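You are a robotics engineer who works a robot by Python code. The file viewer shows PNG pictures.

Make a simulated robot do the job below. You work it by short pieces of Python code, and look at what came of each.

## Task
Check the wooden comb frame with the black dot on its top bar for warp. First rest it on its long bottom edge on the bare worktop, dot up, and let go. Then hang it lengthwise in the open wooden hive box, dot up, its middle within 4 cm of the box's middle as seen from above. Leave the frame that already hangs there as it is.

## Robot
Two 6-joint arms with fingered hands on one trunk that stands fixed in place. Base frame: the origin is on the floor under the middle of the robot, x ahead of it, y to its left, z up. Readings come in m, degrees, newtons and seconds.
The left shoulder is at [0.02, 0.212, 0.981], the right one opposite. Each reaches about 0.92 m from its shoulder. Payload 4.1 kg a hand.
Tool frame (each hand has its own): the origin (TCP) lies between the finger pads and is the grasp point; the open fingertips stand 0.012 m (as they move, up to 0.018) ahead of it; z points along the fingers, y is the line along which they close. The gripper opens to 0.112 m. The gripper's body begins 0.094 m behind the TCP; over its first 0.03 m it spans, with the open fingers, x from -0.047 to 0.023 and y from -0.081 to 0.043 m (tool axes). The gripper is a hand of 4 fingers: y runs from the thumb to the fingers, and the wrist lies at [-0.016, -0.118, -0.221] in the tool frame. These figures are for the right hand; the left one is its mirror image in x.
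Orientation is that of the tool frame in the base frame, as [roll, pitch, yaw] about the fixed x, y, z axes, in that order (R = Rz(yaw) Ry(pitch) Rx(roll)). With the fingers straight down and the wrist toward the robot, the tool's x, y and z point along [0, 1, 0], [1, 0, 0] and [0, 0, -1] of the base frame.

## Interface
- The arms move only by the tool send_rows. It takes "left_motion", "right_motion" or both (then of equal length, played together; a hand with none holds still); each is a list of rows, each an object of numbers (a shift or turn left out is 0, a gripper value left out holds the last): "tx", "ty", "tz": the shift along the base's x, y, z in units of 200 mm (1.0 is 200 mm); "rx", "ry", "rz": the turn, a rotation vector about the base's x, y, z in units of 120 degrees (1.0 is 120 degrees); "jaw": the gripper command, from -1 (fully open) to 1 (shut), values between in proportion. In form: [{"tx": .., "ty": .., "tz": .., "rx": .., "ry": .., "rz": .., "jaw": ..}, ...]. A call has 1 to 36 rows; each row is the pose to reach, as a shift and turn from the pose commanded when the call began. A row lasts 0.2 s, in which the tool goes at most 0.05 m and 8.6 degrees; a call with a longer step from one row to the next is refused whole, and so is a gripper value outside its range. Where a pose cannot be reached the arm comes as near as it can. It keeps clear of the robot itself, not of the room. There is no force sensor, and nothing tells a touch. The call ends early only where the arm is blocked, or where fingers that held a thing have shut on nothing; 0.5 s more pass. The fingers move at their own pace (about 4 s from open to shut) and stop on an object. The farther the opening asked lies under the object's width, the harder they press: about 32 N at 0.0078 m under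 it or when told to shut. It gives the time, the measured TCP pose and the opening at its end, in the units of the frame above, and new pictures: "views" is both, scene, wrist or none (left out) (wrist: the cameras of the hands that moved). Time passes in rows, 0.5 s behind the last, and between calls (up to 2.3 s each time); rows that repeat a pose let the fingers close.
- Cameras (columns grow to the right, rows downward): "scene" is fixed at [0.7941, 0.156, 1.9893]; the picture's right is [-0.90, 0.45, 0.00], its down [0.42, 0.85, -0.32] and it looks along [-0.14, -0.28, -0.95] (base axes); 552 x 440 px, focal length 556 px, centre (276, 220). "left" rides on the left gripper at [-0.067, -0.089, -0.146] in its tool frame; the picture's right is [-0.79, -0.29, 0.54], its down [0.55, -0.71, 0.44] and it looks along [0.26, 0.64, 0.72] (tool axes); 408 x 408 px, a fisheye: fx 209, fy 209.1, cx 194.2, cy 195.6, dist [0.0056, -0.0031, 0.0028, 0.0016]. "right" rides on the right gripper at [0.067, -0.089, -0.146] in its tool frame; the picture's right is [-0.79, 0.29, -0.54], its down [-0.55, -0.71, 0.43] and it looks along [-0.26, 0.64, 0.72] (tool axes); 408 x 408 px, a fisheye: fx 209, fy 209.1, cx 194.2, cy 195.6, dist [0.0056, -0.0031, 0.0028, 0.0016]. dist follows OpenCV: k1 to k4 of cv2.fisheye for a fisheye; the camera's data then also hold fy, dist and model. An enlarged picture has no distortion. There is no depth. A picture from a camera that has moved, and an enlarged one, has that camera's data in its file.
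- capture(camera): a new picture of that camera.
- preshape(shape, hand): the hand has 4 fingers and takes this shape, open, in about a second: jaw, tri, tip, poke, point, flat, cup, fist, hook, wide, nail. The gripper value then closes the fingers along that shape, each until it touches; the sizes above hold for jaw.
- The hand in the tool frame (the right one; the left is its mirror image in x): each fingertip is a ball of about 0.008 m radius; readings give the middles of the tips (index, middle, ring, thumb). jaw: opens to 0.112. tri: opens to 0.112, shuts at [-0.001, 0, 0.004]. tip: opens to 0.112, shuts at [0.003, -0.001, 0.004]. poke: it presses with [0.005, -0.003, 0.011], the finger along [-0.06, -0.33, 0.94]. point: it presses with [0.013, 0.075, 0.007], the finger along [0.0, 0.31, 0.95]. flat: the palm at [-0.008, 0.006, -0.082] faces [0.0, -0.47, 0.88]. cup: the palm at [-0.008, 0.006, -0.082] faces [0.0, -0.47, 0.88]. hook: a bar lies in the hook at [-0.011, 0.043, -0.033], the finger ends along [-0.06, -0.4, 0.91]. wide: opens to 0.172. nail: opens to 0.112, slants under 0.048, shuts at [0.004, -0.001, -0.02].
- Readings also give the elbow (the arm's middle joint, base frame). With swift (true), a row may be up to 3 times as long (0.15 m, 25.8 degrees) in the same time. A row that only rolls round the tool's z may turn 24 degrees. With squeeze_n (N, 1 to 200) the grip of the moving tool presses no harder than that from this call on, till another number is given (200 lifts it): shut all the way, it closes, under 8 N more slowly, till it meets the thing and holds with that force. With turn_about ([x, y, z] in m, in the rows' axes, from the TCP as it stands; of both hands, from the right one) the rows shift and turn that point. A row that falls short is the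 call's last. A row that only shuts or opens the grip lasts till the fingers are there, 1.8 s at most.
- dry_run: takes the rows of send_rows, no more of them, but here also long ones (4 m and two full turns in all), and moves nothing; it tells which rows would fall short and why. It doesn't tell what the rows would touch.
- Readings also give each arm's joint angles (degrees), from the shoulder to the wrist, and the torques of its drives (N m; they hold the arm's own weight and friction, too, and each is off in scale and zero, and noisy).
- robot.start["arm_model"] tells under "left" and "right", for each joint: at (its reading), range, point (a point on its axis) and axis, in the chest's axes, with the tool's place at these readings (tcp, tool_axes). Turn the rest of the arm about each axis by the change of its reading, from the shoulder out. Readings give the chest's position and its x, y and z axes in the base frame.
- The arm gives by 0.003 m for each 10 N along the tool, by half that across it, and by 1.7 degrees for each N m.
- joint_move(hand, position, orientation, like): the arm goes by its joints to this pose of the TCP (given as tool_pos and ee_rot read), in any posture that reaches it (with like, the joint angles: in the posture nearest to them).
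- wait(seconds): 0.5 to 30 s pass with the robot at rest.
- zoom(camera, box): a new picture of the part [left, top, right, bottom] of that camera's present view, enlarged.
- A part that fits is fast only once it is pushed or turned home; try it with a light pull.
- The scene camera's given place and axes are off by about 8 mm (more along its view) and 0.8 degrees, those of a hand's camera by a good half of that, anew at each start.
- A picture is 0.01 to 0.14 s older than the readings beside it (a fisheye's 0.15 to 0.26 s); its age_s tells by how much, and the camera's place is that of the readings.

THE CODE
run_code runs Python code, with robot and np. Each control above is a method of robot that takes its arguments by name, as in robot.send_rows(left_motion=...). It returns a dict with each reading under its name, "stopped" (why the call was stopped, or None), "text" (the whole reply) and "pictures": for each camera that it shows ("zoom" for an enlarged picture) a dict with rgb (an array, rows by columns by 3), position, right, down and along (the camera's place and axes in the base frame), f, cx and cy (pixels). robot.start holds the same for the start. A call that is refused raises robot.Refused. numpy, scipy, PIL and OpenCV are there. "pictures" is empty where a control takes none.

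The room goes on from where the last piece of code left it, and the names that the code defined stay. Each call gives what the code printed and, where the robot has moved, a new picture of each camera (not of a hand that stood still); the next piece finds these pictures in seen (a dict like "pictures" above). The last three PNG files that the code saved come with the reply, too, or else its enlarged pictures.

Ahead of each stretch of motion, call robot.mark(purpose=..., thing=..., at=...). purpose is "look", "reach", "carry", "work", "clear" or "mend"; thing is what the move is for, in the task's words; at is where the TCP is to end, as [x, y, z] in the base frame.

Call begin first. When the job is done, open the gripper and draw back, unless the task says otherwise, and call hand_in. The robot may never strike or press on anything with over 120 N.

Request:
begin()

```text
The code runs in /workdir/runs/start0.
clock: 0.0
left_tool_pos: [0.3174, 0.0515, 1.2413]
left_ee_rot: [180.0, 0.1, 80.6]
left_grip_width: 0.1113
left_shape: jaw
left_fingertips: [[-0.0122, 0.0634, 0.0036], [0.0104, 0.0638, 0.0043], [0.0338, 0.0641, 0.0006], [-0.0001, -0.0636, 0.002]]
left_joint angles: [-65.4, 1.3, 0.0, 96.1, -38.7, 79.4, 55.7]
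left_joint torques: [-1.97, -3.03, -0.6, -6.18, -1.63, -0.54, 0.07]
left_elbow: [0.0371, 0.3027, 1.3436]
right_tool_pos: [0.3938, -0.2419, 1.2415]
right_ee_rot: [180.0, -0.1, 80.8]
right_grip_width: 0.1114
right_shape: jaw
right_fingertips: [[0.0121, 0.0628, 0.0043], [-0.0108, 0.064, 0.0037], [-0.0333, 0.0641, 0.0004], [0.0, -0.0649, 0.0021]]
right_joint angles: [-37.7, -4.1, 0.0, 92.1, -42.0, 77.2, 44.4]
right_joint torques: [-2.4, -2.69, -0.31, -6.29, -1.49, -0.87, 0.0]
right_elbow: [0.028, -0.3348, 1.3318]
chest position: [-0.0004, 0.0008, 0.9806]
chest axes: [[1.0, 0.0, 0.0], [0.0, 1.0, 0.0], [0.0, 0.0, 1.0]]
at 0 s; pictures: scene, right, left
```

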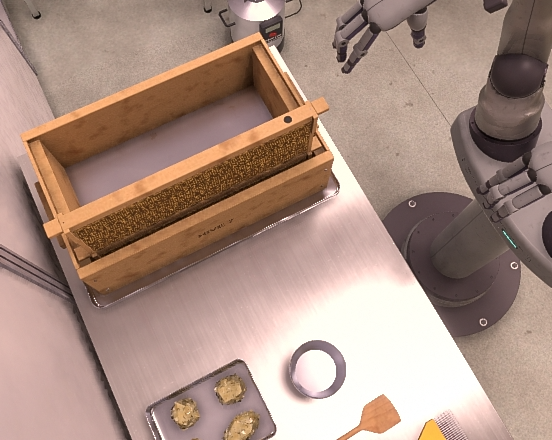

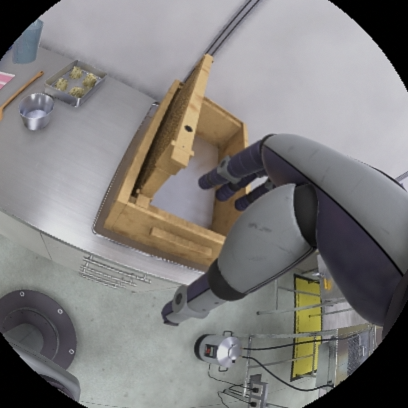

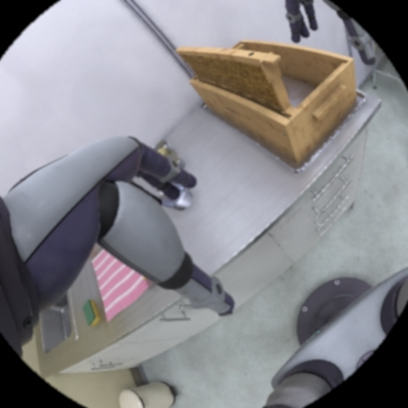

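```python
import numpy as np, cv2
from PIL import Image
print(robot.start.keys())
print(robot.start['arm_model'])
for k,v in robot.start['pictures'].items():
    print(k,{a:b for a,b in v.items() if a!='rgb'})
z1=robot.zoom(camera='scene',box=[0,10,360,320])
z2=robot.zoom(camera='right',box=[80,40,300,280])
z3=robot.zoom(camera='left',box=[160,10,390,190])
for z in (z1,z2,z3):
    p=z['pictures']['zoom'];print(p['rgb'].shape,{a:b for a,b in p.items() if a!='rgb'})
```

```text
dict_keys(['stopped', 'text', 'clock', 'left_tool_pos', 'left_ee_rot', 'left_grip_width', 'left_shape', 'left_fingertips', 'left_joint angles', 'left_joint torques', 'left_elbow', 'right_tool_pos', 'right_ee_rot', 'right_grip_width', 'right_shape', 'right_fingertips', 'right_joint angles', 'right_joint torques', 'right_elbow', 'chest position', 'chest axes', 'pictures', 'arm_model'])
{'left': {'at': [-65.4, 1.31, 0.0, 96.12, -38.71, 79.43, 55.66], 'range': [[-129.0, 129.0], [-84.0, 118.0], [0.0, 0.0], [2.0, 147.0], [-164.0, 164.0], [-115.0, 115.0], [-172.0, 172.0]], 'point': [[0.02, 0.1566, -0.1514], [0.02, 0.2119, 0.0], [0.0211, 0.248, 0.1057], [0.0387, 0.3009, 0.3628], [0.0777, 0.2292, 0.4149], [0.203, 0.0871, 0.4818], [0.2445, 0.0802, 0.4259]], 'axis': [[0.0, 0.3429, 0.9394], [0.9093, 0.391, -0.1427], [0.0, 0.0, 0.0], [0.9093, 0.391, -0.1427], [-0.4127, 0.8913, -0.1877], [0.7432, 0.4487, 0.4963], [-0.5934, 0.0992, 0.7988]], 'slides': [False, False, False, False, False, False, False], 'tcp': [0.3168, 0.0513, 0.2604], 'tool_axes': [[0.164, 0.9865, -0.0007], [0.9865, -0.164, -0.0003], [-0.0004, -0.0006, -1.0]]}, 'right': {'at': [-37.73, -4.13, 0.0, 92.09, -41.97, 77.16, 44.41], 'range': [[-129.0, 129.0], [-84.0, 118.0], [0.0, 0.0], [2.0, 147.0], [-164.0, 164.0], [-115.0, 115.0], [-172.0, 172.0]], 'point':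 [[0.02, -0.1566, -0.1514], [0.02, -0.2119, 0.0], [0.0136, -0.2547, 0.1029], [0.0275, -0.3347, 0.3532], [0.0975, -0.2973, 0.4089], [0.2757, -0.2397, 0.4817], [0.3173, -0.2465, 0.4258]], 'axis': [[0.0, 0.3429, -0.9394], [-0.612, 0.7429, 0.2712], [0.0, 0.0, 0.0], [-0.612, 0.7429, 0.2712], [0.7904, 0.5623, 0.2431], [-0.4362, 0.7952, -0.4212], [0.5951, -0.0962, -0.7979]], 'slides': [False, False, False, False, False, False, False], 'tcp': [0.3953, -0.2423, 0.2605], 'tool_axes': [[0.1608, 0.987, 0.0009], [0.987, -0.1608, 0.0013], [0.0014, 0.0007, -1.0]]}}
scene {'position': array([0.7941, 0.156 , 1.9893]), 'right': array([-0.8954,  0.4454,  0.    ]), 'down': array([ 0.4222,  0.8488, -0.3183]), 'along': array([-0.1418, -0.285 , -0.948 ]), 'f': 556.5, 'cx': 276.0, 'cy': 220.0, 'age_s': 0.104}
right {'position': array([ 0.318 , -0.1618,  1.3875]), 'right': array([ 0.1551, -0.829 ,  0.5372]), 'down': array([-0.7896, -0.4309, -0.4369]), 'along': array([ 0.5937, -0.3565, -0.7214]), 'f': 209.0, 'cx': 194.2, 'cy': 195.6, 'fy': 209.1, 'dist': array([ 0.0056, -0.0031,  0.0028,  0.0016]), 'model': 'fisheye', 'age_s': 0.18}
left {'position': array([ 2.1890e-01, -1.0000e-03,  1.3884e+00]), 'right': array([-0.4124, -0.7349, -0.5384]), 'down': array([-0.6102,  0.6617, -0.4358]), 'along': array([ 0.6764,  0.1488, -0.7213]), 'f': 209.0, 'cx': 194.2, 'cy': 195.6, 'fy': 209.1, 'dist': array([ 0.0056, -0.0031,  0.0028,  0.0016]), 'model': 'fisheye', 'age_s': 0.226}
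(440, 552, 3) {'position': array([0.7941, 0.156 , 1.9893]), 'right': array([-0.8954,  0.4454,  0.    ]), 'down': array([ 0.4222,  0.8488, -0.3183]), 'along': array([-0.1418, -0.285 , -0.948 ]), 'f': 789.9, 'cx': 391.7, 'cy': 298.1, 'age_s': 0.104}
(408, 408, 3) {'position': array([ 0.318 , -0.1618,  1.3875]), 'right': array([ 0.1551, -0.829 ,  0.5372]), 'down': array([-0.7896, -0.4309, -0.4369]), 'along': array([ 0.5937, -0.3565, -0.7214]), 'f': 266.0, 'cx': 213.4, 'cy': 280.6, 'age_s': 0.18}
(408, 408, 3) {'position': array([ 2.1890e-01, -1.0000e-03,  1.3884e+00]), 'right': array([-0.4124, -0.7349, -0.5384]), 'down': array([-0.6102,  0.6617, -0.4358]), 'along': array([ 0.6764,  0.1488, -0.7213]), 'f': 172.0, 'cx': 39.0, 'cy': 368.6, 'age_s': 0.226}
at 0 s; pictures: 002_zoom.png, 003_zoom.png, 004_zoom.png
```

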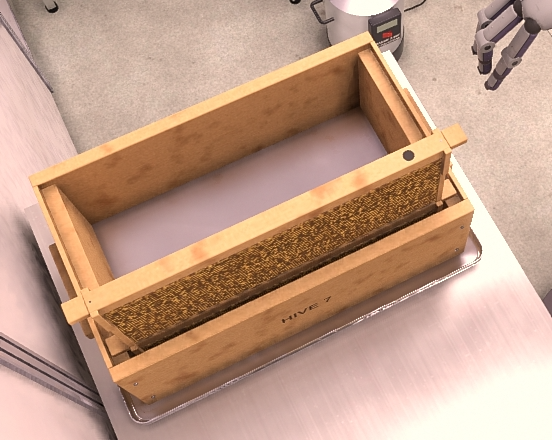

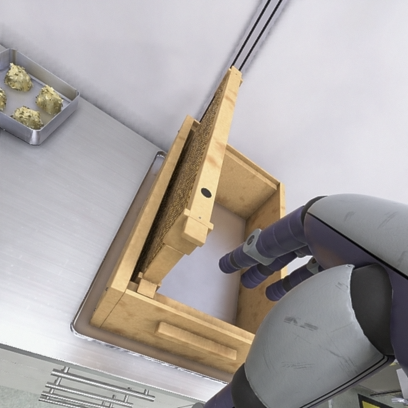

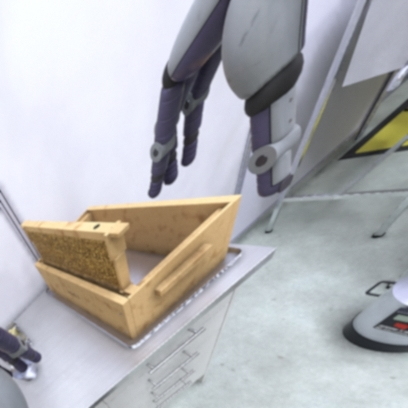

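```python
Z={}
def zoom(name,cam,box,scale=2):
    p=robot.zoom(camera=cam,box=box)['pictures']['zoom'];Z[name]=p
    im=Image.fromarray(p['rgb']);im=im.resize((im.width*scale,im.height*scale),Image.LANCZOS);im.save(name+'.png')
    p['scale']=scale
    return p
zoom('sa','scene',[240,25,360,215])
zoom('sb','scene',[10,120,130,315])
zoom('ra','right',[90,110,230,270])
```

```text
at 0 s; pictures: sa.png, sb.png, ra.png
```

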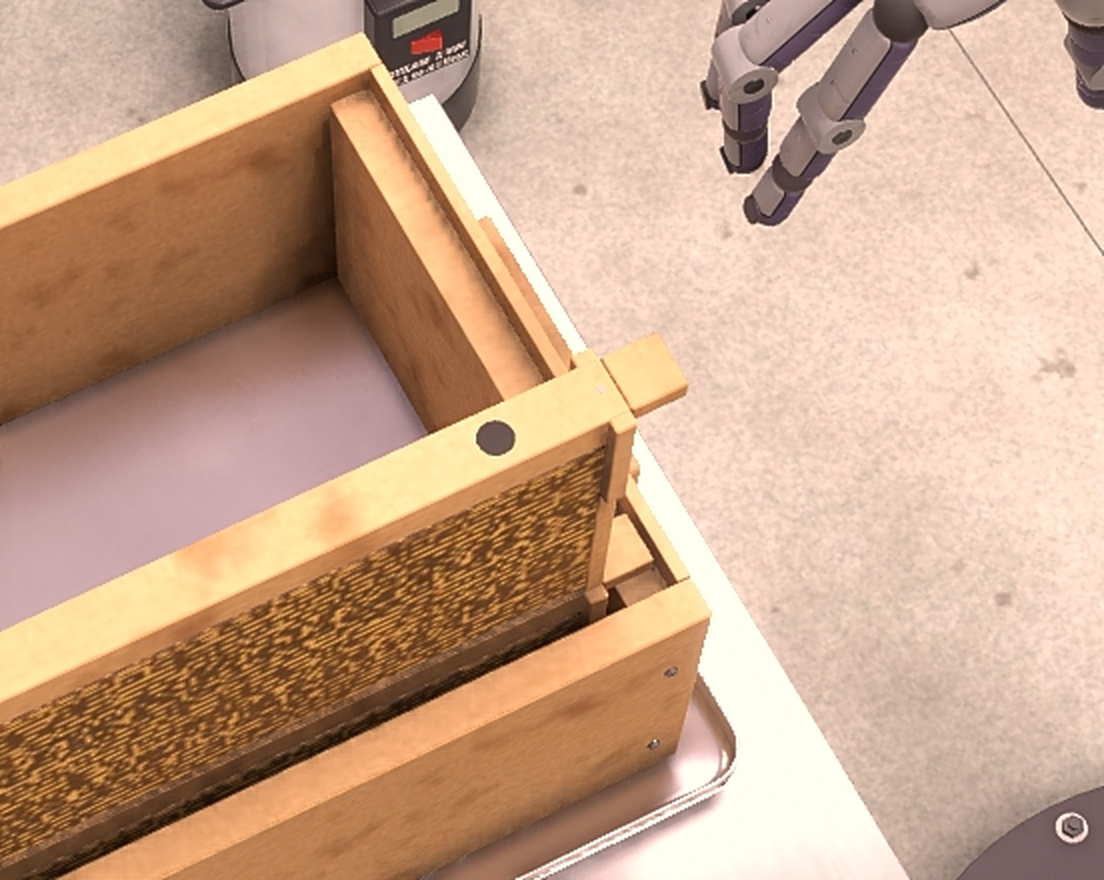

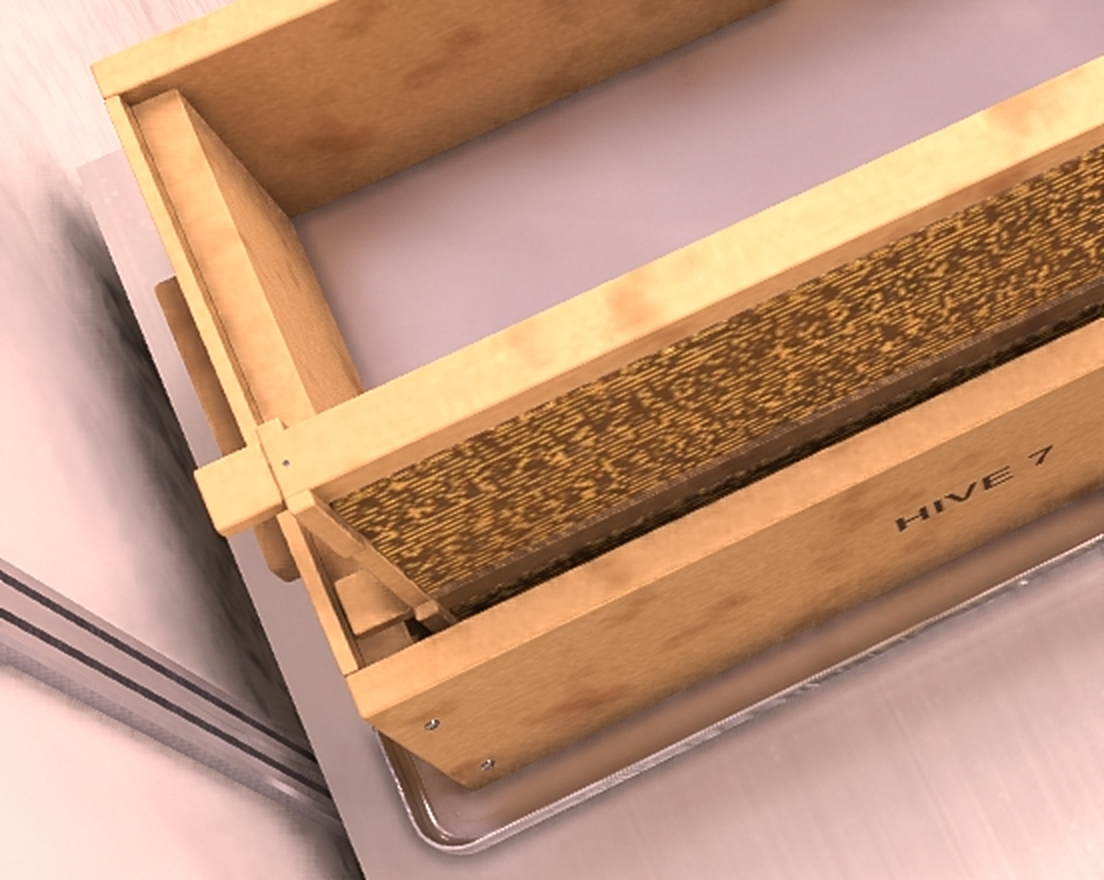

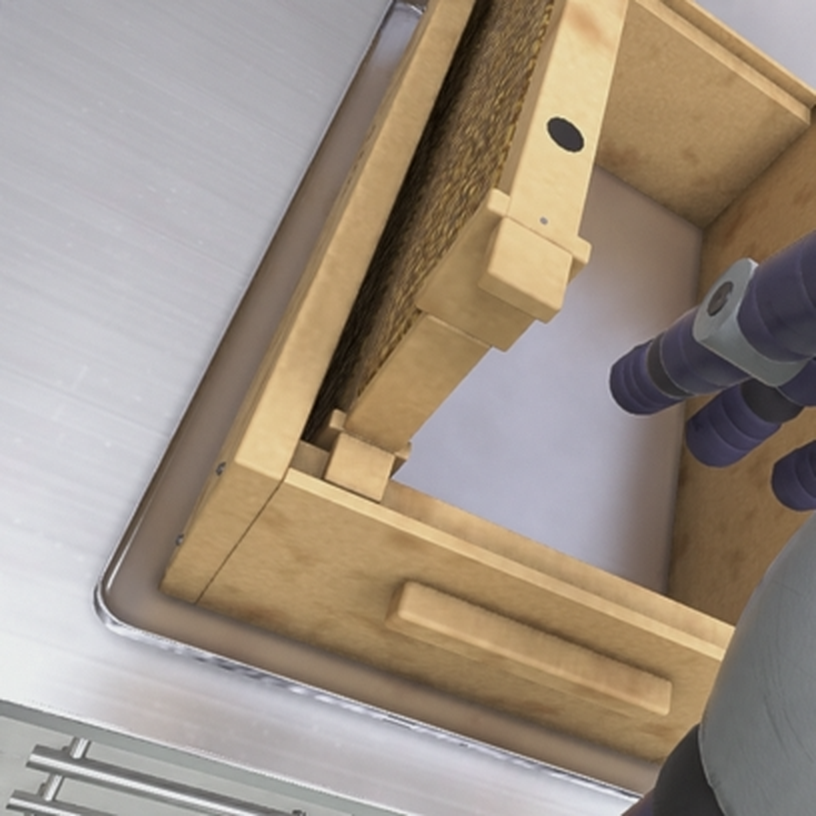

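```python
zoom('rb','right',[140,45,260,165])
zoom('la','left',[250,35,385,180])
zoom('lb','left',[170,25,290,135])
```

```text
at 0 s; pictures: rb.png, la.png, lb.png
```

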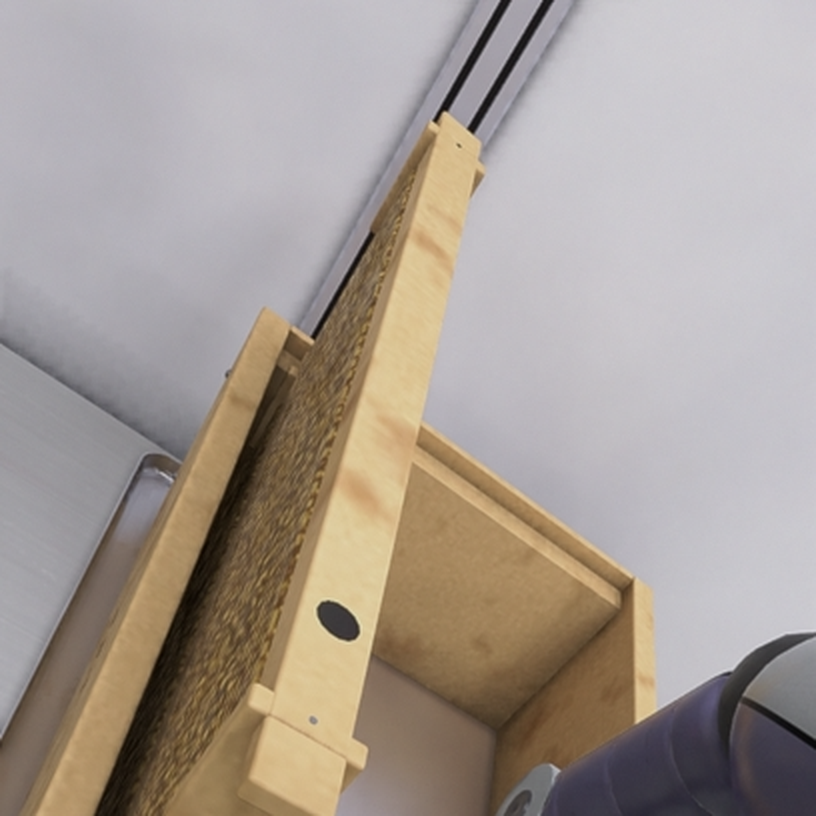

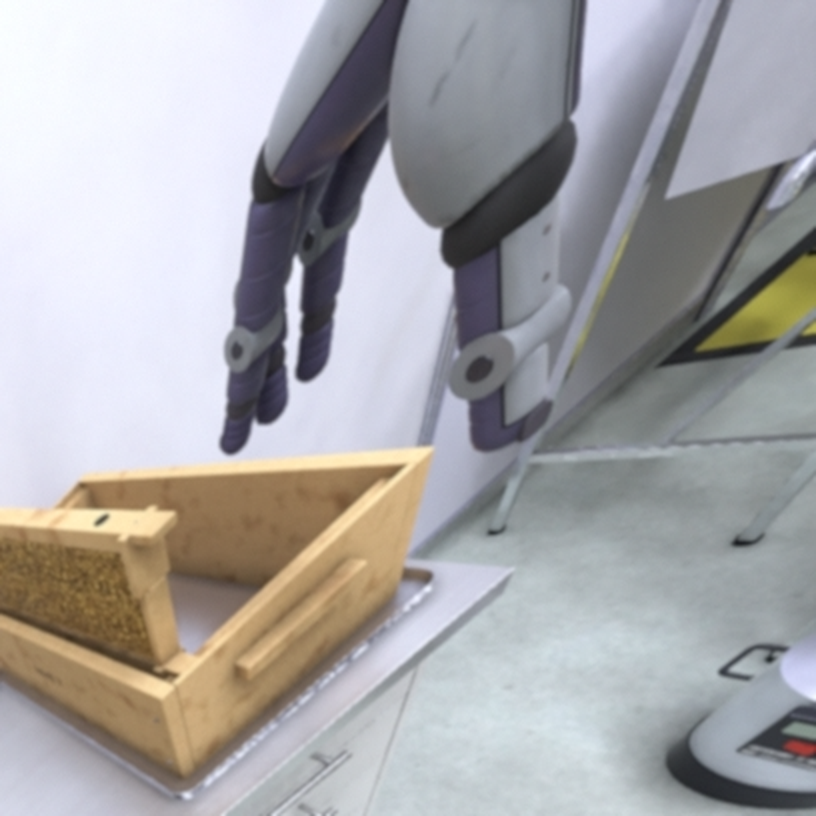

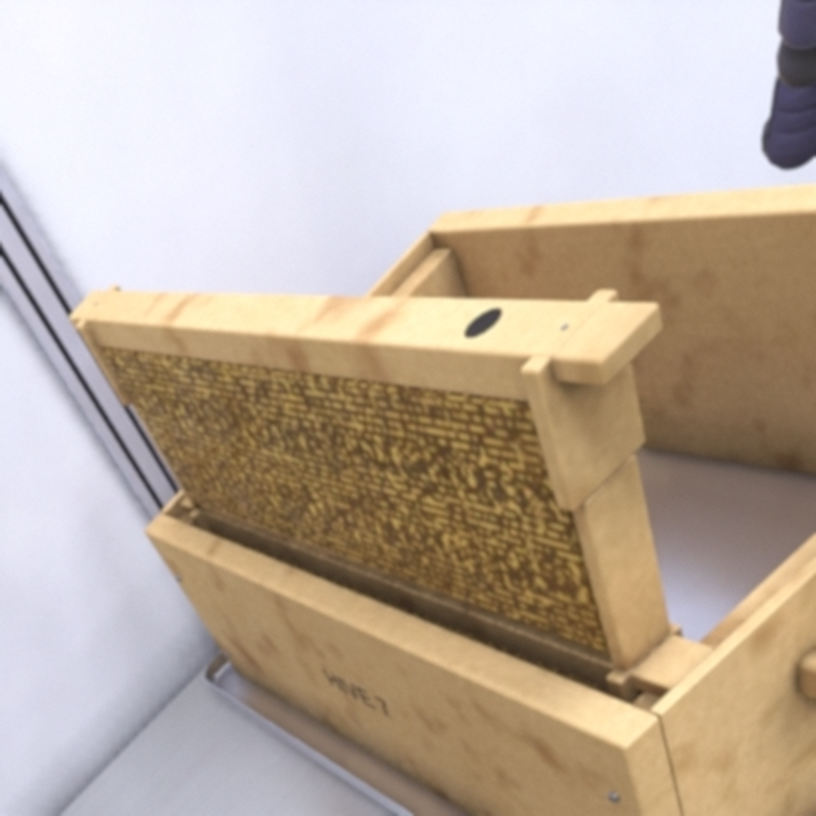

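```python
from scipy.optimize import least_squares
from scipy.spatial.transform import Rotation as Rot
obs={
'dot':dict(sa=(495,438),ra=(565.5,134),rb=(338.5,620.5),lb=(483.5,322),la=(101,519.5)),
'nailN':dict(sa=(601,389),ra=(543.5,221),rb=(313,720),lb=(565,327)),
'nailF':dict(sb=(286,462.5),rb=(459,145.5),lb=(98,304)),
'bNL':dict(sa=(710,611),ra=(234,475),lb=(626,749),la=(163,699)),
'bNR':dict(sa=(361,33),la=(433,447)),
'bFR':dict(sb=(92,67),rb=(653,587),lb=(443,212)),
'bFL':dict(sb=(362,716),rb=(264,307),lb=(146,530)),
'scrNT':dict(sa=(671,672),ra=(220,469),lb=(614,797)),
'scrNB':dict(sa=(654,744),ra=(180,540)),
'scrFT':dict(sb=(432,724),rb=(228,374),lb=(178,578)),
'botNL':dict(sa=(676,752),ra=(163,592),la=(184,780)),
'inFR':dict(sb=(294,217),ra=(703,230),rb=(498,729)),
'earNL':dict(sa=(688,384),ra=(487,275),lb=(603,365)),
'earNR':dict(sa=(657,333),ra=(557,310),lb=(657,304)),
'earFL':dict(sb=(219,530),rb=(444,111)),
'earFR':dict(sb=(194,470),rb=(480,142)),
'jNL':dict(sa=(690,577),ra=(289,467),lb=(661,714)),
'ledgeFR':dict(sb=(177,90),rb=(618,604),lb=(449,250)),
}
camof=lambda n:n[0]
def camp(n,corr=None):
    p=Z[n];R=np.array([p['right'],p['down'],p['along']]);u,_,vt=np.linalg.svd(R);R=u@vt;c=np.array(p['position'])
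    if corr is not None:
        d=corr[camof(n)];c=c+R.T@d[:3];R=Rot.from_rotvec(d[3:]).as_matrix()@R
    return c,R,p
def proj(n,X,corr=None):
    c,R,p=camp(n,corr);q=R@(np.array(X)-c);s=p['scale']
    return np.array([p['f']*q[0]/q[2]+p['cx'],p['f']*q[1]/q[2]+p['cy']])*s
def ray(n,uv,corr=None):
    c,R,p=camp(n,corr);s=p['scale'];d=R.T@np.array([(uv[0]/s-p['cx'])/p['f'],(uv[1]/s-p['cy'])/p['f'],1]);return c,d/np.linalg.norm(d)
def tri(o,corr=None):
    A=np.zeros((3,3));b=np.zeros(3)
    for n,uv in o.items():
        c,d=ray(n,uv,corr);M=np.eye(3)-np.outer(d,d);A+=M;b+=M@c
    return np.linalg.solve(A,b)
def onz(n,uv,z,corr=None):
    c,d=ray(n,uv,corr);return c+d*(z-c[2])/d[2]
names=list(obs)
X0=np.array([tri(obs[k]) for k in names])
np.set_printoptions(precision=4,suppress=True,linewidth=150)
def unpack(v):
    return dict(s=v[:6],r=v[6:12],l=v[12:18]),dict(zip(names,v[18:].reshape(-1,3)))
def res(v):
    corr,P=unpack(v);r=[]
    for k in names:
        for n,uv in obs[k].items(): r+=list((proj(n,P[k],corr)-uv)/2.0)
    r+=list(corr['s']/np.array([.005,.005,.008,.008,.008,.008]))
    for h in 'rl': r+=list(corr[h]/np.array([.003,.003,.004,.005,.005,.005]))
    zs=np.array([P[k][2] for k in('bNL','bNR','bFR','bFL','jNL')]);r+=list((zs-zs.mean())/.0007)
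    zs=np.array([P[k][2] for k in('dot','nailN','nailF')]);r+=list((zs-zs.mean())/.0007)
    r+=list((P['bNL'][:2]-P['botNL'][:2])/.001)+list((P['scrNT'][:2]-P['scrNB'][:2])/.001)+[(P['scrNT'][2]-P['scrFT'][2])/.001,(P['botNL'][2]-P['inFR'][2])/.002]
    return np.array(r)
sol=least_squares(res,np.r_[np.zeros(18),X0.ravel()],loss='soft_l1')
corr,P=unpack(sol.x);print(corr)
for k,x0 in zip(names,X0): print(k,x0,P[k],{n:np.round(proj(n,P[k],corr)-uv,1).tolist() for n,uv in obs[k].items()})
```

```text
{'s': array([ 0.0038, -0.0022, -0.0051, -0.    , -0.01  ,  0.0067]), 'r': array([-0.0006, -0.0009,  0.0083,  0.0047,  0.0067, -0.005 ]), 'l': array([ 0.    , -0.0001, -0.0017,  0.0004,  0.0039, -0.0023])}
dot [ 0.5836 -0.2235  1.201 ] [ 0.5735 -0.2198  1.2052] {'sa': [-0.4, -0.4], 'ra': [-0.0, 0.4], 'rb': [-0.3, 0.0], 'lb': [-0.4, 0.2], 'la': [0.3, 0.0]}
nailN [ 0.542  -0.2246  1.1997] [ 0.5318 -0.2207  1.2051] {'sa': [-0.2, 0.1], 'ra': [-0.1, -0.0], 'rb': [-0.2, 0.4], 'lb': [-0.3, -0.3]}
nailF [ 0.9605 -0.2141  1.2058] [ 0.9509 -0.2122  1.2048] {'sb': [-0.1, -0.7], 'rb': [-0.9, -0.2], 'lb': [-0.9, -0.7]}
bNL [ 0.5013 -0.1845  1.0547] [ 0.4926 -0.1785  1.068 ] {'sa': [3.6, 1.1], 'ra': [2.0, -11.1], 'lb': [2.0, -1.0], 'la': [-0.6, 0.1]}
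bNR [ 0.5089 -0.4935  1.0605] [ 0.5004 -0.4834  1.0686] {'sa': [-0.3, 0.4], 'la': [0.8, 0.4]}
bFR [ 1.0036 -0.4777  1.07  ] [ 0.9927 -0.4717  1.069 ] {'sb': [-0.7, -0.7], 'rb': [-1.6, 0.8], 'lb': [0.5, 2.1]}
bFL [ 0.9978 -0.1709  1.0664] [ 0.9864 -0.1683  1.0683] {'sb': [0.4, 0.0], 'rb': [1.0, -0.3], 'lb': [-0.9, -0.2]}
scrNT [ 0.5177 -0.1809  1.0173] [ 0.5085 -0.1761  1.0297] {'sa': [0.5, 0.3], 'ra': [1.3, 0.1], 'lb': [-0.1, 0.8]}
scrNB [ 0.5176 -0.1815  0.9337] [ 0.5084 -0.1762  0.9511] {'sa': [0.4, 0.6], 'ra': [0.6, -0.2]}
scrFT [ 0.9834 -0.1697  1.0268] [ 0.9714 -0.1669  1.0295] {'sb': [0.2, 0.2], 'rb': [-0.1, -0.5], 'lb': [0.6, -0.7]}
botNL [ 0.5025 -0.1853  0.9041] [ 0.4931 -0.1788  0.9222] {'sa': [-0.0, -1.9], 'ra': [-2.9, -0.8], 'la': [0.5, 0.1]}
inFR [ 0.9774 -0.4612  0.9246] [ 0.9651 -0.4554  0.9231] {'sb': [-0.2, 0.4], 'ra': [0.6, -0.4], 'rb': [-0.5, 1.4]}
earNL [ 0.5127 -0.2146  1.1963] [ 0.503  -0.2101  1.203 ] {'sa': [-0.0, 0.4], 'ra': [-0.1, 0.0], 'lb': [0.2, -0.3]}
earNR [ 0.5133 -0.2374  1.1977] [ 0.5035 -0.2321  1.2044] {'sa': [0.5, 0.0], 'ra': [1.0, -0.8], 'lb': [0.6, 1.0]}
earFL [ 0.9867 -0.1998  1.2111] [ 0.9785 -0.2     1.204 ] {'sb': [-0.2, -0.4], 'rb': [-0.8, -0.1]}
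earFR [ 0.9872 -0.2226  1.2115] [ 0.979  -0.2228  1.2044] {'sb': [0.1, 0.3], 'rb': [0.5, 0.1]}
jNL [ 0.5043 -0.2009  1.059 ] [ 0.4949 -0.1966  1.0687] {'sa': [-2.8, -1.0], 'ra': [-2.5, 11.6], 'lb': [-2.1, -0.6]}
ledgeFR [ 0.9784 -0.4585  1.0582] [ 0.9668 -0.4522  1.0592] {'sb': [0.2, 0.8], 'rb': [1.4, 0.4], 'lb': [-0.1, -0.2]}
at 0 s; pictures: none, as the robot has not moved
```

```python
obs['bNL']['ra']=(233,463);obs['jNL']['ra']=(285,480)
sol=least_squares(res,sol.x,loss='soft_l1')
corr,P=unpack(sol.x);print(corr)
for k in names: print(k,P[k],{n:np.round(proj(n,P[k],corr)-uv,1).tolist() for n,uv in obs[k].items()})
zt=P['bFL'][2];zl=P['ledgeFR'][2]
for nm,n,uv,z in [('rim inner NR','sa',(372,70),zt),('rim outer NR','sa',(383,65),zt),('rim inner NL','sa',(678,581),zt),('ledge edge NR','sa',(331,102),zl),('ledge edge N2','sa',(502,399),zl),
 ('rim inner FR','sb',(119,96),zt),('rim outer FR','sb',(105,99),zt),('rim inner FL','sb',(359,668),zt),('rim outer FL','sb',(344,675),zt),('ledge edge F2','sb',(316,411),zl),('hang ear NL','sa',(653,561),1.068),('hang ear FL','sb',(357,632),1.068),('hang ear FR','sb',(334,584),1.068)]:
    print(nm,onz(n,uv,z,corr))
zoom('sall','scene',[0,0,552,440])
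zoom('sc','scene',[60,170,420,440])
zoom('rc','right',[0,20,170,250])
```

```text
{'s': array([ 0.0039, -0.0022, -0.0053,  0.0001, -0.0098,  0.0067]), 'r': array([-0.0007, -0.0009,  0.0089,  0.0042,  0.0064, -0.0048]), 'l': array([ 0.    , -0.0001, -0.0017,  0.0003,  0.0041, -0.0025])}
dot [ 0.5736 -0.2199  1.2051] {'sa': [-0.4, -0.4], 'ra': [-0.1, 0.3], 'rb': [-0.4, -0.0], 'lb': [-0.3, 0.2], 'la': [0.4, 0.0]}
nailN [ 0.5319 -0.2208  1.205 ] {'sa': [-0.3, 0.1], 'ra': [-0.1, -0.0], 'rb': [-0.3, 0.4], 'lb': [-0.2, -0.4]}
nailF [ 0.9511 -0.2123  1.2047] {'sb': [-0.1, -0.7], 'rb': [-0.8, -0.2], 'lb': [-0.8, -0.5]}
bNL [ 0.4932 -0.1783  1.0681] {'sa': [2.9, 1.7], 'ra': [2.3, -0.4], 'lb': [0.7, -1.5], 'la': [-1.1, -0.2]}
bNR [ 0.5006 -0.4835  1.0686] {'sa': [-0.3, 0.5], 'la': [0.8, 0.2]}
bFR [ 0.993  -0.4717  1.069 ] {'sb': [-0.7, -0.7], 'rb': [-1.6, 1.0], 'lb': [0.4, 2.1]}
bFL [ 0.9866 -0.1683  1.0683] {'sb': [0.4, -0.0], 'rb': [0.9, -0.3], 'lb': [-0.9, -0.1]}
scrNT [ 0.5087 -0.1761  1.0297] {'sa': [0.3, 0.3], 'ra': [0.8, 0.2], 'lb': [-0.0, 0.5]}
scrNB [ 0.5086 -0.1763  0.9513] {'sa': [0.2, 0.3], 'ra': [0.2, -0.2]}
scrFT [ 0.9717 -0.167   1.0295] {'sb': [0.2, 0.2], 'rb': [-0.1, -0.5], 'lb': [0.7, -0.7]}
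botNL [ 0.4934 -0.1787  0.9223] {'sa': [-0.2, -1.6], 'ra': [-3.7, -1.0], 'la': [0.3, -0.0]}
inFR [ 0.9653 -0.4554  0.9233] {'sb': [-0.2, 0.4], 'ra': [0.6, -0.4], 'rb': [-0.5, 1.4]}
earNL [ 0.5031 -0.2101  1.2029] {'sa': [-0.1, 0.4], 'ra': [-0.3, 0.0], 'lb': [0.2, -0.4]}
earNR [ 0.5036 -0.2321  1.2043] {'sa': [0.4, 0.0], 'ra': [0.9, -0.8], 'lb': [0.6, 0.9]}
earFL [ 0.9787 -0.2     1.2039] {'sb': [-0.2, -0.4], 'rb': [-0.8, -0.1]}
earFR [ 0.9792 -0.2229  1.2043] {'sb': [0.1, 0.3], 'rb': [0.5, 0.1]}
jNL [ 0.4942 -0.1964  1.0686] {'sa': [-0.7, -1.3], 'ra': [-0.5, 0.6], 'lb': [-0.9, 0.5]}
ledgeFR [ 0.967  -0.4523  1.0592] {'sb': [0.2, 0.9], 'rb': [1.5, 0.6], 'lb': [-0.2, -0.2]}
rim inner NR [ 0.5042 -0.4649  1.0683]
rim outer NR [ 0.4989 -0.4652  1.0683]
rim inner NL [ 0.4992 -0.1964  1.0683]
ledge edge NR [ 0.5242 -0.4641  1.0592]
ledge edge N2 [ 0.5228 -0.3042  1.0592]
rim inner FR [ 0.9872 -0.4544  1.0683]
rim outer FR [ 0.9927 -0.4556  1.0683]
rim inner FL [ 0.9815 -0.1863  1.0683]
rim outer FL [ 0.9875 -0.1862  1.0683]
ledge edge F2 [ 0.963  -0.2952  1.0592]
hang ear NL [ 0.5039 -0.2086  1.068 ]
hang ear FL [ 0.9774 -0.2     1.068 ]
hang ear FR [ 0.9788 -0.2216  1.068 ]
at 0 s; pictures: sall.png, sc.png, rc.png
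```

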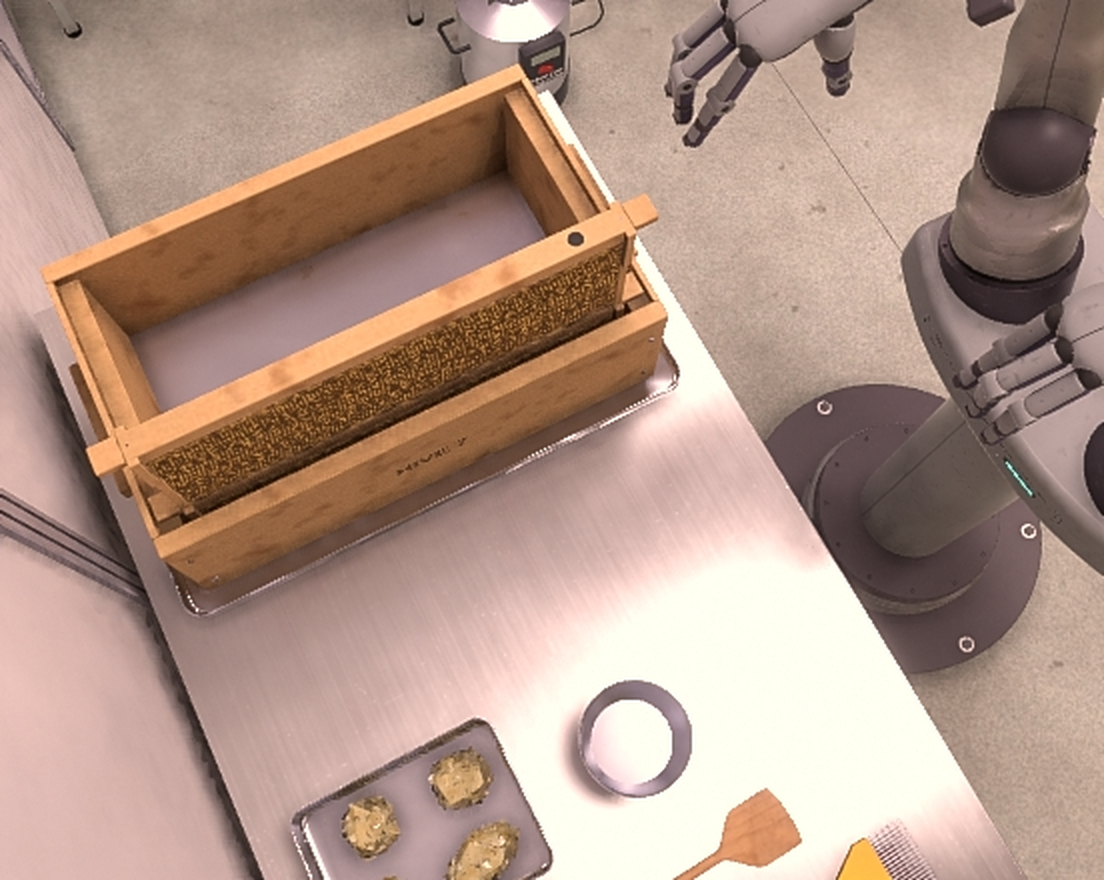

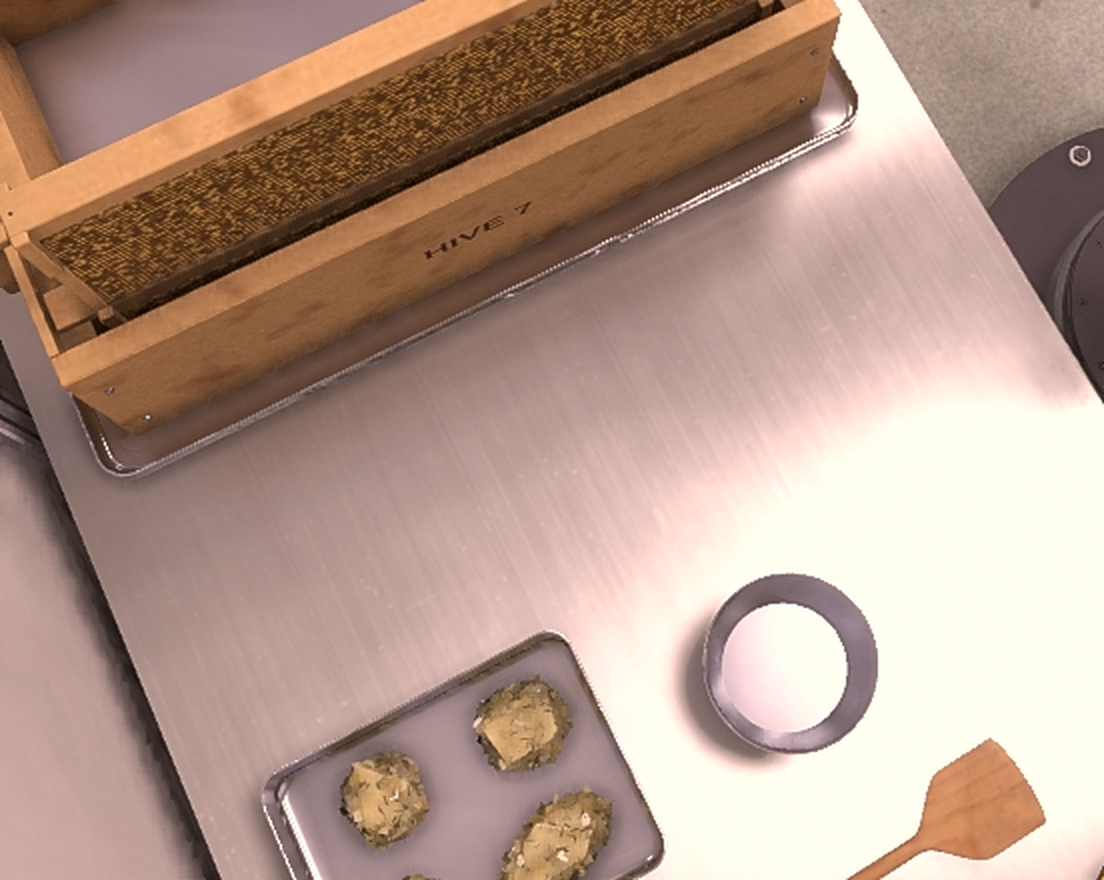

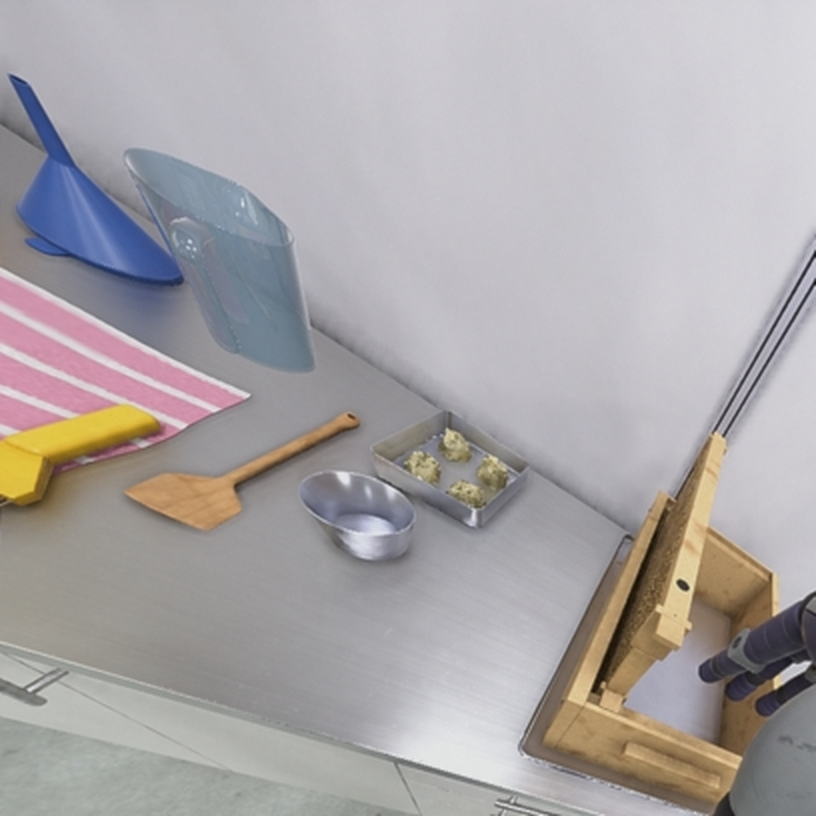

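```python
print('spatula',tri(dict(sc=(991,739),rc=(207,530)),corr),tri(dict(sc=(1045,820),rc=(124,492)),corr))
for nm,uv,z in [('tray NL',(845,130),.93),('tray FL',(130,477),.93),('front edge',(858,0),.92),('front edge',(1100,400),.92),('back edge',(60,480),.92),('back edge',(215,875),.92),('pan',(550,632),.95),('pan',(270,775),.95),('bowl',(755,582),.965),('bowl c',(790,663),.965)]:
    print(nm,onz('sc',uv,z,corr))
AM=robot.start['arm_model'];chest=np.array(robot.start['chest position'])
def fk(h,q):
    m=AM[h];R=np.eye(3);t=np.zeros(3);pts=[]
    for i in range(7):
        a=np.array(m['axis'][i]);p=np.array(m['point'][i]);pts.append(R@p+t+chest)
        if np.linalg.norm(a)<.5: continue
        Ri=Rot.from_rotvec(a/np.linalg.norm(a)*np.radians(q[i]-m['at'][i])).as_matrix()
        t=R@(p-Ri@p)+t;R=R@Ri
    return R@np.array(m['tcp'])+t+chest,R@np.array(m['tool_axes']).T,np.array(pts)
idx=[0,1,3,4,5,6]
def ik(h,p,Rt,q0):
    rg=np.array(AM[h]['range'])[idx]
    def f(x):
        q=np.zeros(7);q[idx]=x;pp,R,_=fk(h,q)
        return np.r_[pp-p,0.2*Rot.from_matrix(R@Rt.T).as_rotvec()]
    s=least_squares(f,np.clip(np.array(q0)[idx],rg[:,0]+.01,rg[:,1]-.01),bounds=(rg[:,0],rg[:,1]))
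    q=np.zeros(7);q[idx]=s.x;return q,np.linalg.norm(s.fun)
def RR(rpy): return Rot.from_euler('xyz',rpy,degrees=True).as_matrix()
for h in('right','left'):
  for yaw in (1.2,181.2):
    for p in ([.741,-.2165,1.26],[.741,-.2165,1.19],[.735,-.03,1.04],[.735,-.03,1.22],[.743,-.325,1.22],[.743,-.325,1.05]):
        q=AM[h]['at'];p0=np.array(robot.start[h+'_tool_pos'])
        for s in np.linspace(0,1,8):
            q,e=ik(h,p0+(np.array(p)-p0)*s,RR([180,0,80+(yaw-80)*s]),q)
        print(h,yaw,p,np.round(q),round(e,4),fk(h,q)[2][3])
```

```text
spatula [0.5914 0.2305 0.9179] [0.5871 0.2839 0.9283]
tray NL [ 0.488  -0.1519  0.93  ]
tray FL [ 0.9981 -0.1434  0.93  ]
front edge [ 0.4314 -0.236   0.92  ]
front edge [0.4257 0.0807 0.92  ]
back edge [ 1.04   -0.1638  0.92  ]
back edge [1.0381 0.095  0.92  ]
pan [0.8032 0.059  0.95  ]
pan [0.9828 0.0604 0.95  ]
bowl [0.6818 0.0879 0.965 ]
bowl c [0.6847 0.1383 0.965 ]
right 1.2 [0.741, -0.2165, 1.26] [-27.  53.   0.  24. -68.  91.  95.] 0.1284 [ 0.3061 -0.1424  1.211 ]
right 1.2 [0.741, -0.2165, 1.19] [-24.  57.   0.  24. -64.  93.  97.] 0.1035 [ 0.3224 -0.1402  1.1884]
right 1.2 [0.735, -0.03, 1.04] [-33.  72.   0.  23. -56.  94. 114.] 0.0887 [ 0.3261 -0.0523  1.1245]
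right 1.2 [0.735, -0.03, 1.22] [-38.  61.   0.  24. -63.  94. 109.] 0.141 [ 0.2904 -0.0647  1.193 ]
right 1.2 [0.743, -0.325, 1.22] [-17.  53.   0.  24. -67.  88.  90.] 0.109 [ 0.3232 -0.1898  1.198 ]
right 1.2 [0.743, -0.325, 1.05] [-12.  63.   0.  24. -61.  89.  95.] 0.058 [ 0.3607 -0.1905  1.1327]
right 181.2 [0.741, -0.2165, 1.26] [-11.  46.   0.  10.  14.  85. -76.] 0.1604 [ 0.306  -0.2407  1.2193]
right 181.2 [0.741, -0.2165, 1.19] [ -9.  50.   0.  10.  14.  88. -79.] 0.1354 [ 0.3238 -0.241   1.1961]
right 181.2 [0.735, -0.03, 1.04] [-18.  65.   0.  10.  15.  82. -72.] 0.0825 [ 0.3564 -0.1533  1.1326]
right 181.2 [0.735, -0.03, 1.22] [-23.  54.   0.  10.  13.  80. -66.] 0.1353 [ 0.316  -0.1616  1.2033]
right 181.2 [0.743, -0.325, 1.22] [ -2.  45.   0.  10.  14.  88. -85.] 0.1623 [ 0.3103 -0.2831  1.2046]
right 181.2 [0.743, -0.325, 1.05] [  3.  57.   0.  10.  15.  90. -92.] 0.1114 [ 0.3496 -0.2886  1.1386]
left 1.2 [0.741, -0.2165, 1.26] [-39.  61.   0.  11.   8.  57. -50.] 0.1787 [0.2886 0.0616 1.192 ]
left 1.2 [0.741, -0.2165, 1.19] [-37.  65.   0.  11.   9.  59. -52.] 0.1561 [0.3015 0.0558 1.1698]
left 1.2 [0.735, -0.03, 1.04] [-22.  67.   0.  10.  14.  77. -67.] 0.0836 [0.3513 0.1255 1.1299]
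left 1.2 [0.735, -0.03, 1.22] [-27.  56.   0.  10.  12.  75. -61.] 0.1355 [0.3126 0.1358 1.1999]
left 1.2 [0.743, -0.325, 1.22] [-43.  68.   0.  11.   7.  47. -46.] 0.1942 [0.2812 0.0175 1.1632]
left 1.2 [0.743, -0.325, 1.05] [-40.  78.   0.  11.   9.  48. -51.] 0.151 [0.3047 0.0035 1.1024]
left 181.2 [0.741, -0.2165, 1.26] [-50.  66.   0.  24. -60.  82. 126.] 0.2314 [ 0.2469 -0.0037  1.1841]
left 181.2 [0.741, -0.2165, 1.19] [-49.  70.   0.  23. -57.  83. 128.] 0.2094 [ 0.2572 -0.0112  1.1631]
left 181.2 [0.735, -0.03, 1.04] [-37.  74.   0.  23. -55.  93. 120.] 0.1078 [0.314  0.0304 1.1219]
left 181.2 [0.735, -0.03, 1.22] [-41.  63.   0.  24. -61.  93. 115.] 0.159 [0.2806 0.0445 1.1892]
left 181.2 [0.743, -0.325, 1.22] [-53.  71.   0.  23. -57.  74. 134.] 0.2596 [ 0.2387 -0.0316  1.16  ]
left 181.2 [0.743, -0.325, 1.05] [-50.  80.   0.  23. -52.  74. 138.] 0.2173 [ 0.2585 -0.0477  1.1031]
at 0 s; pictures: none, as the robot has not moved
```

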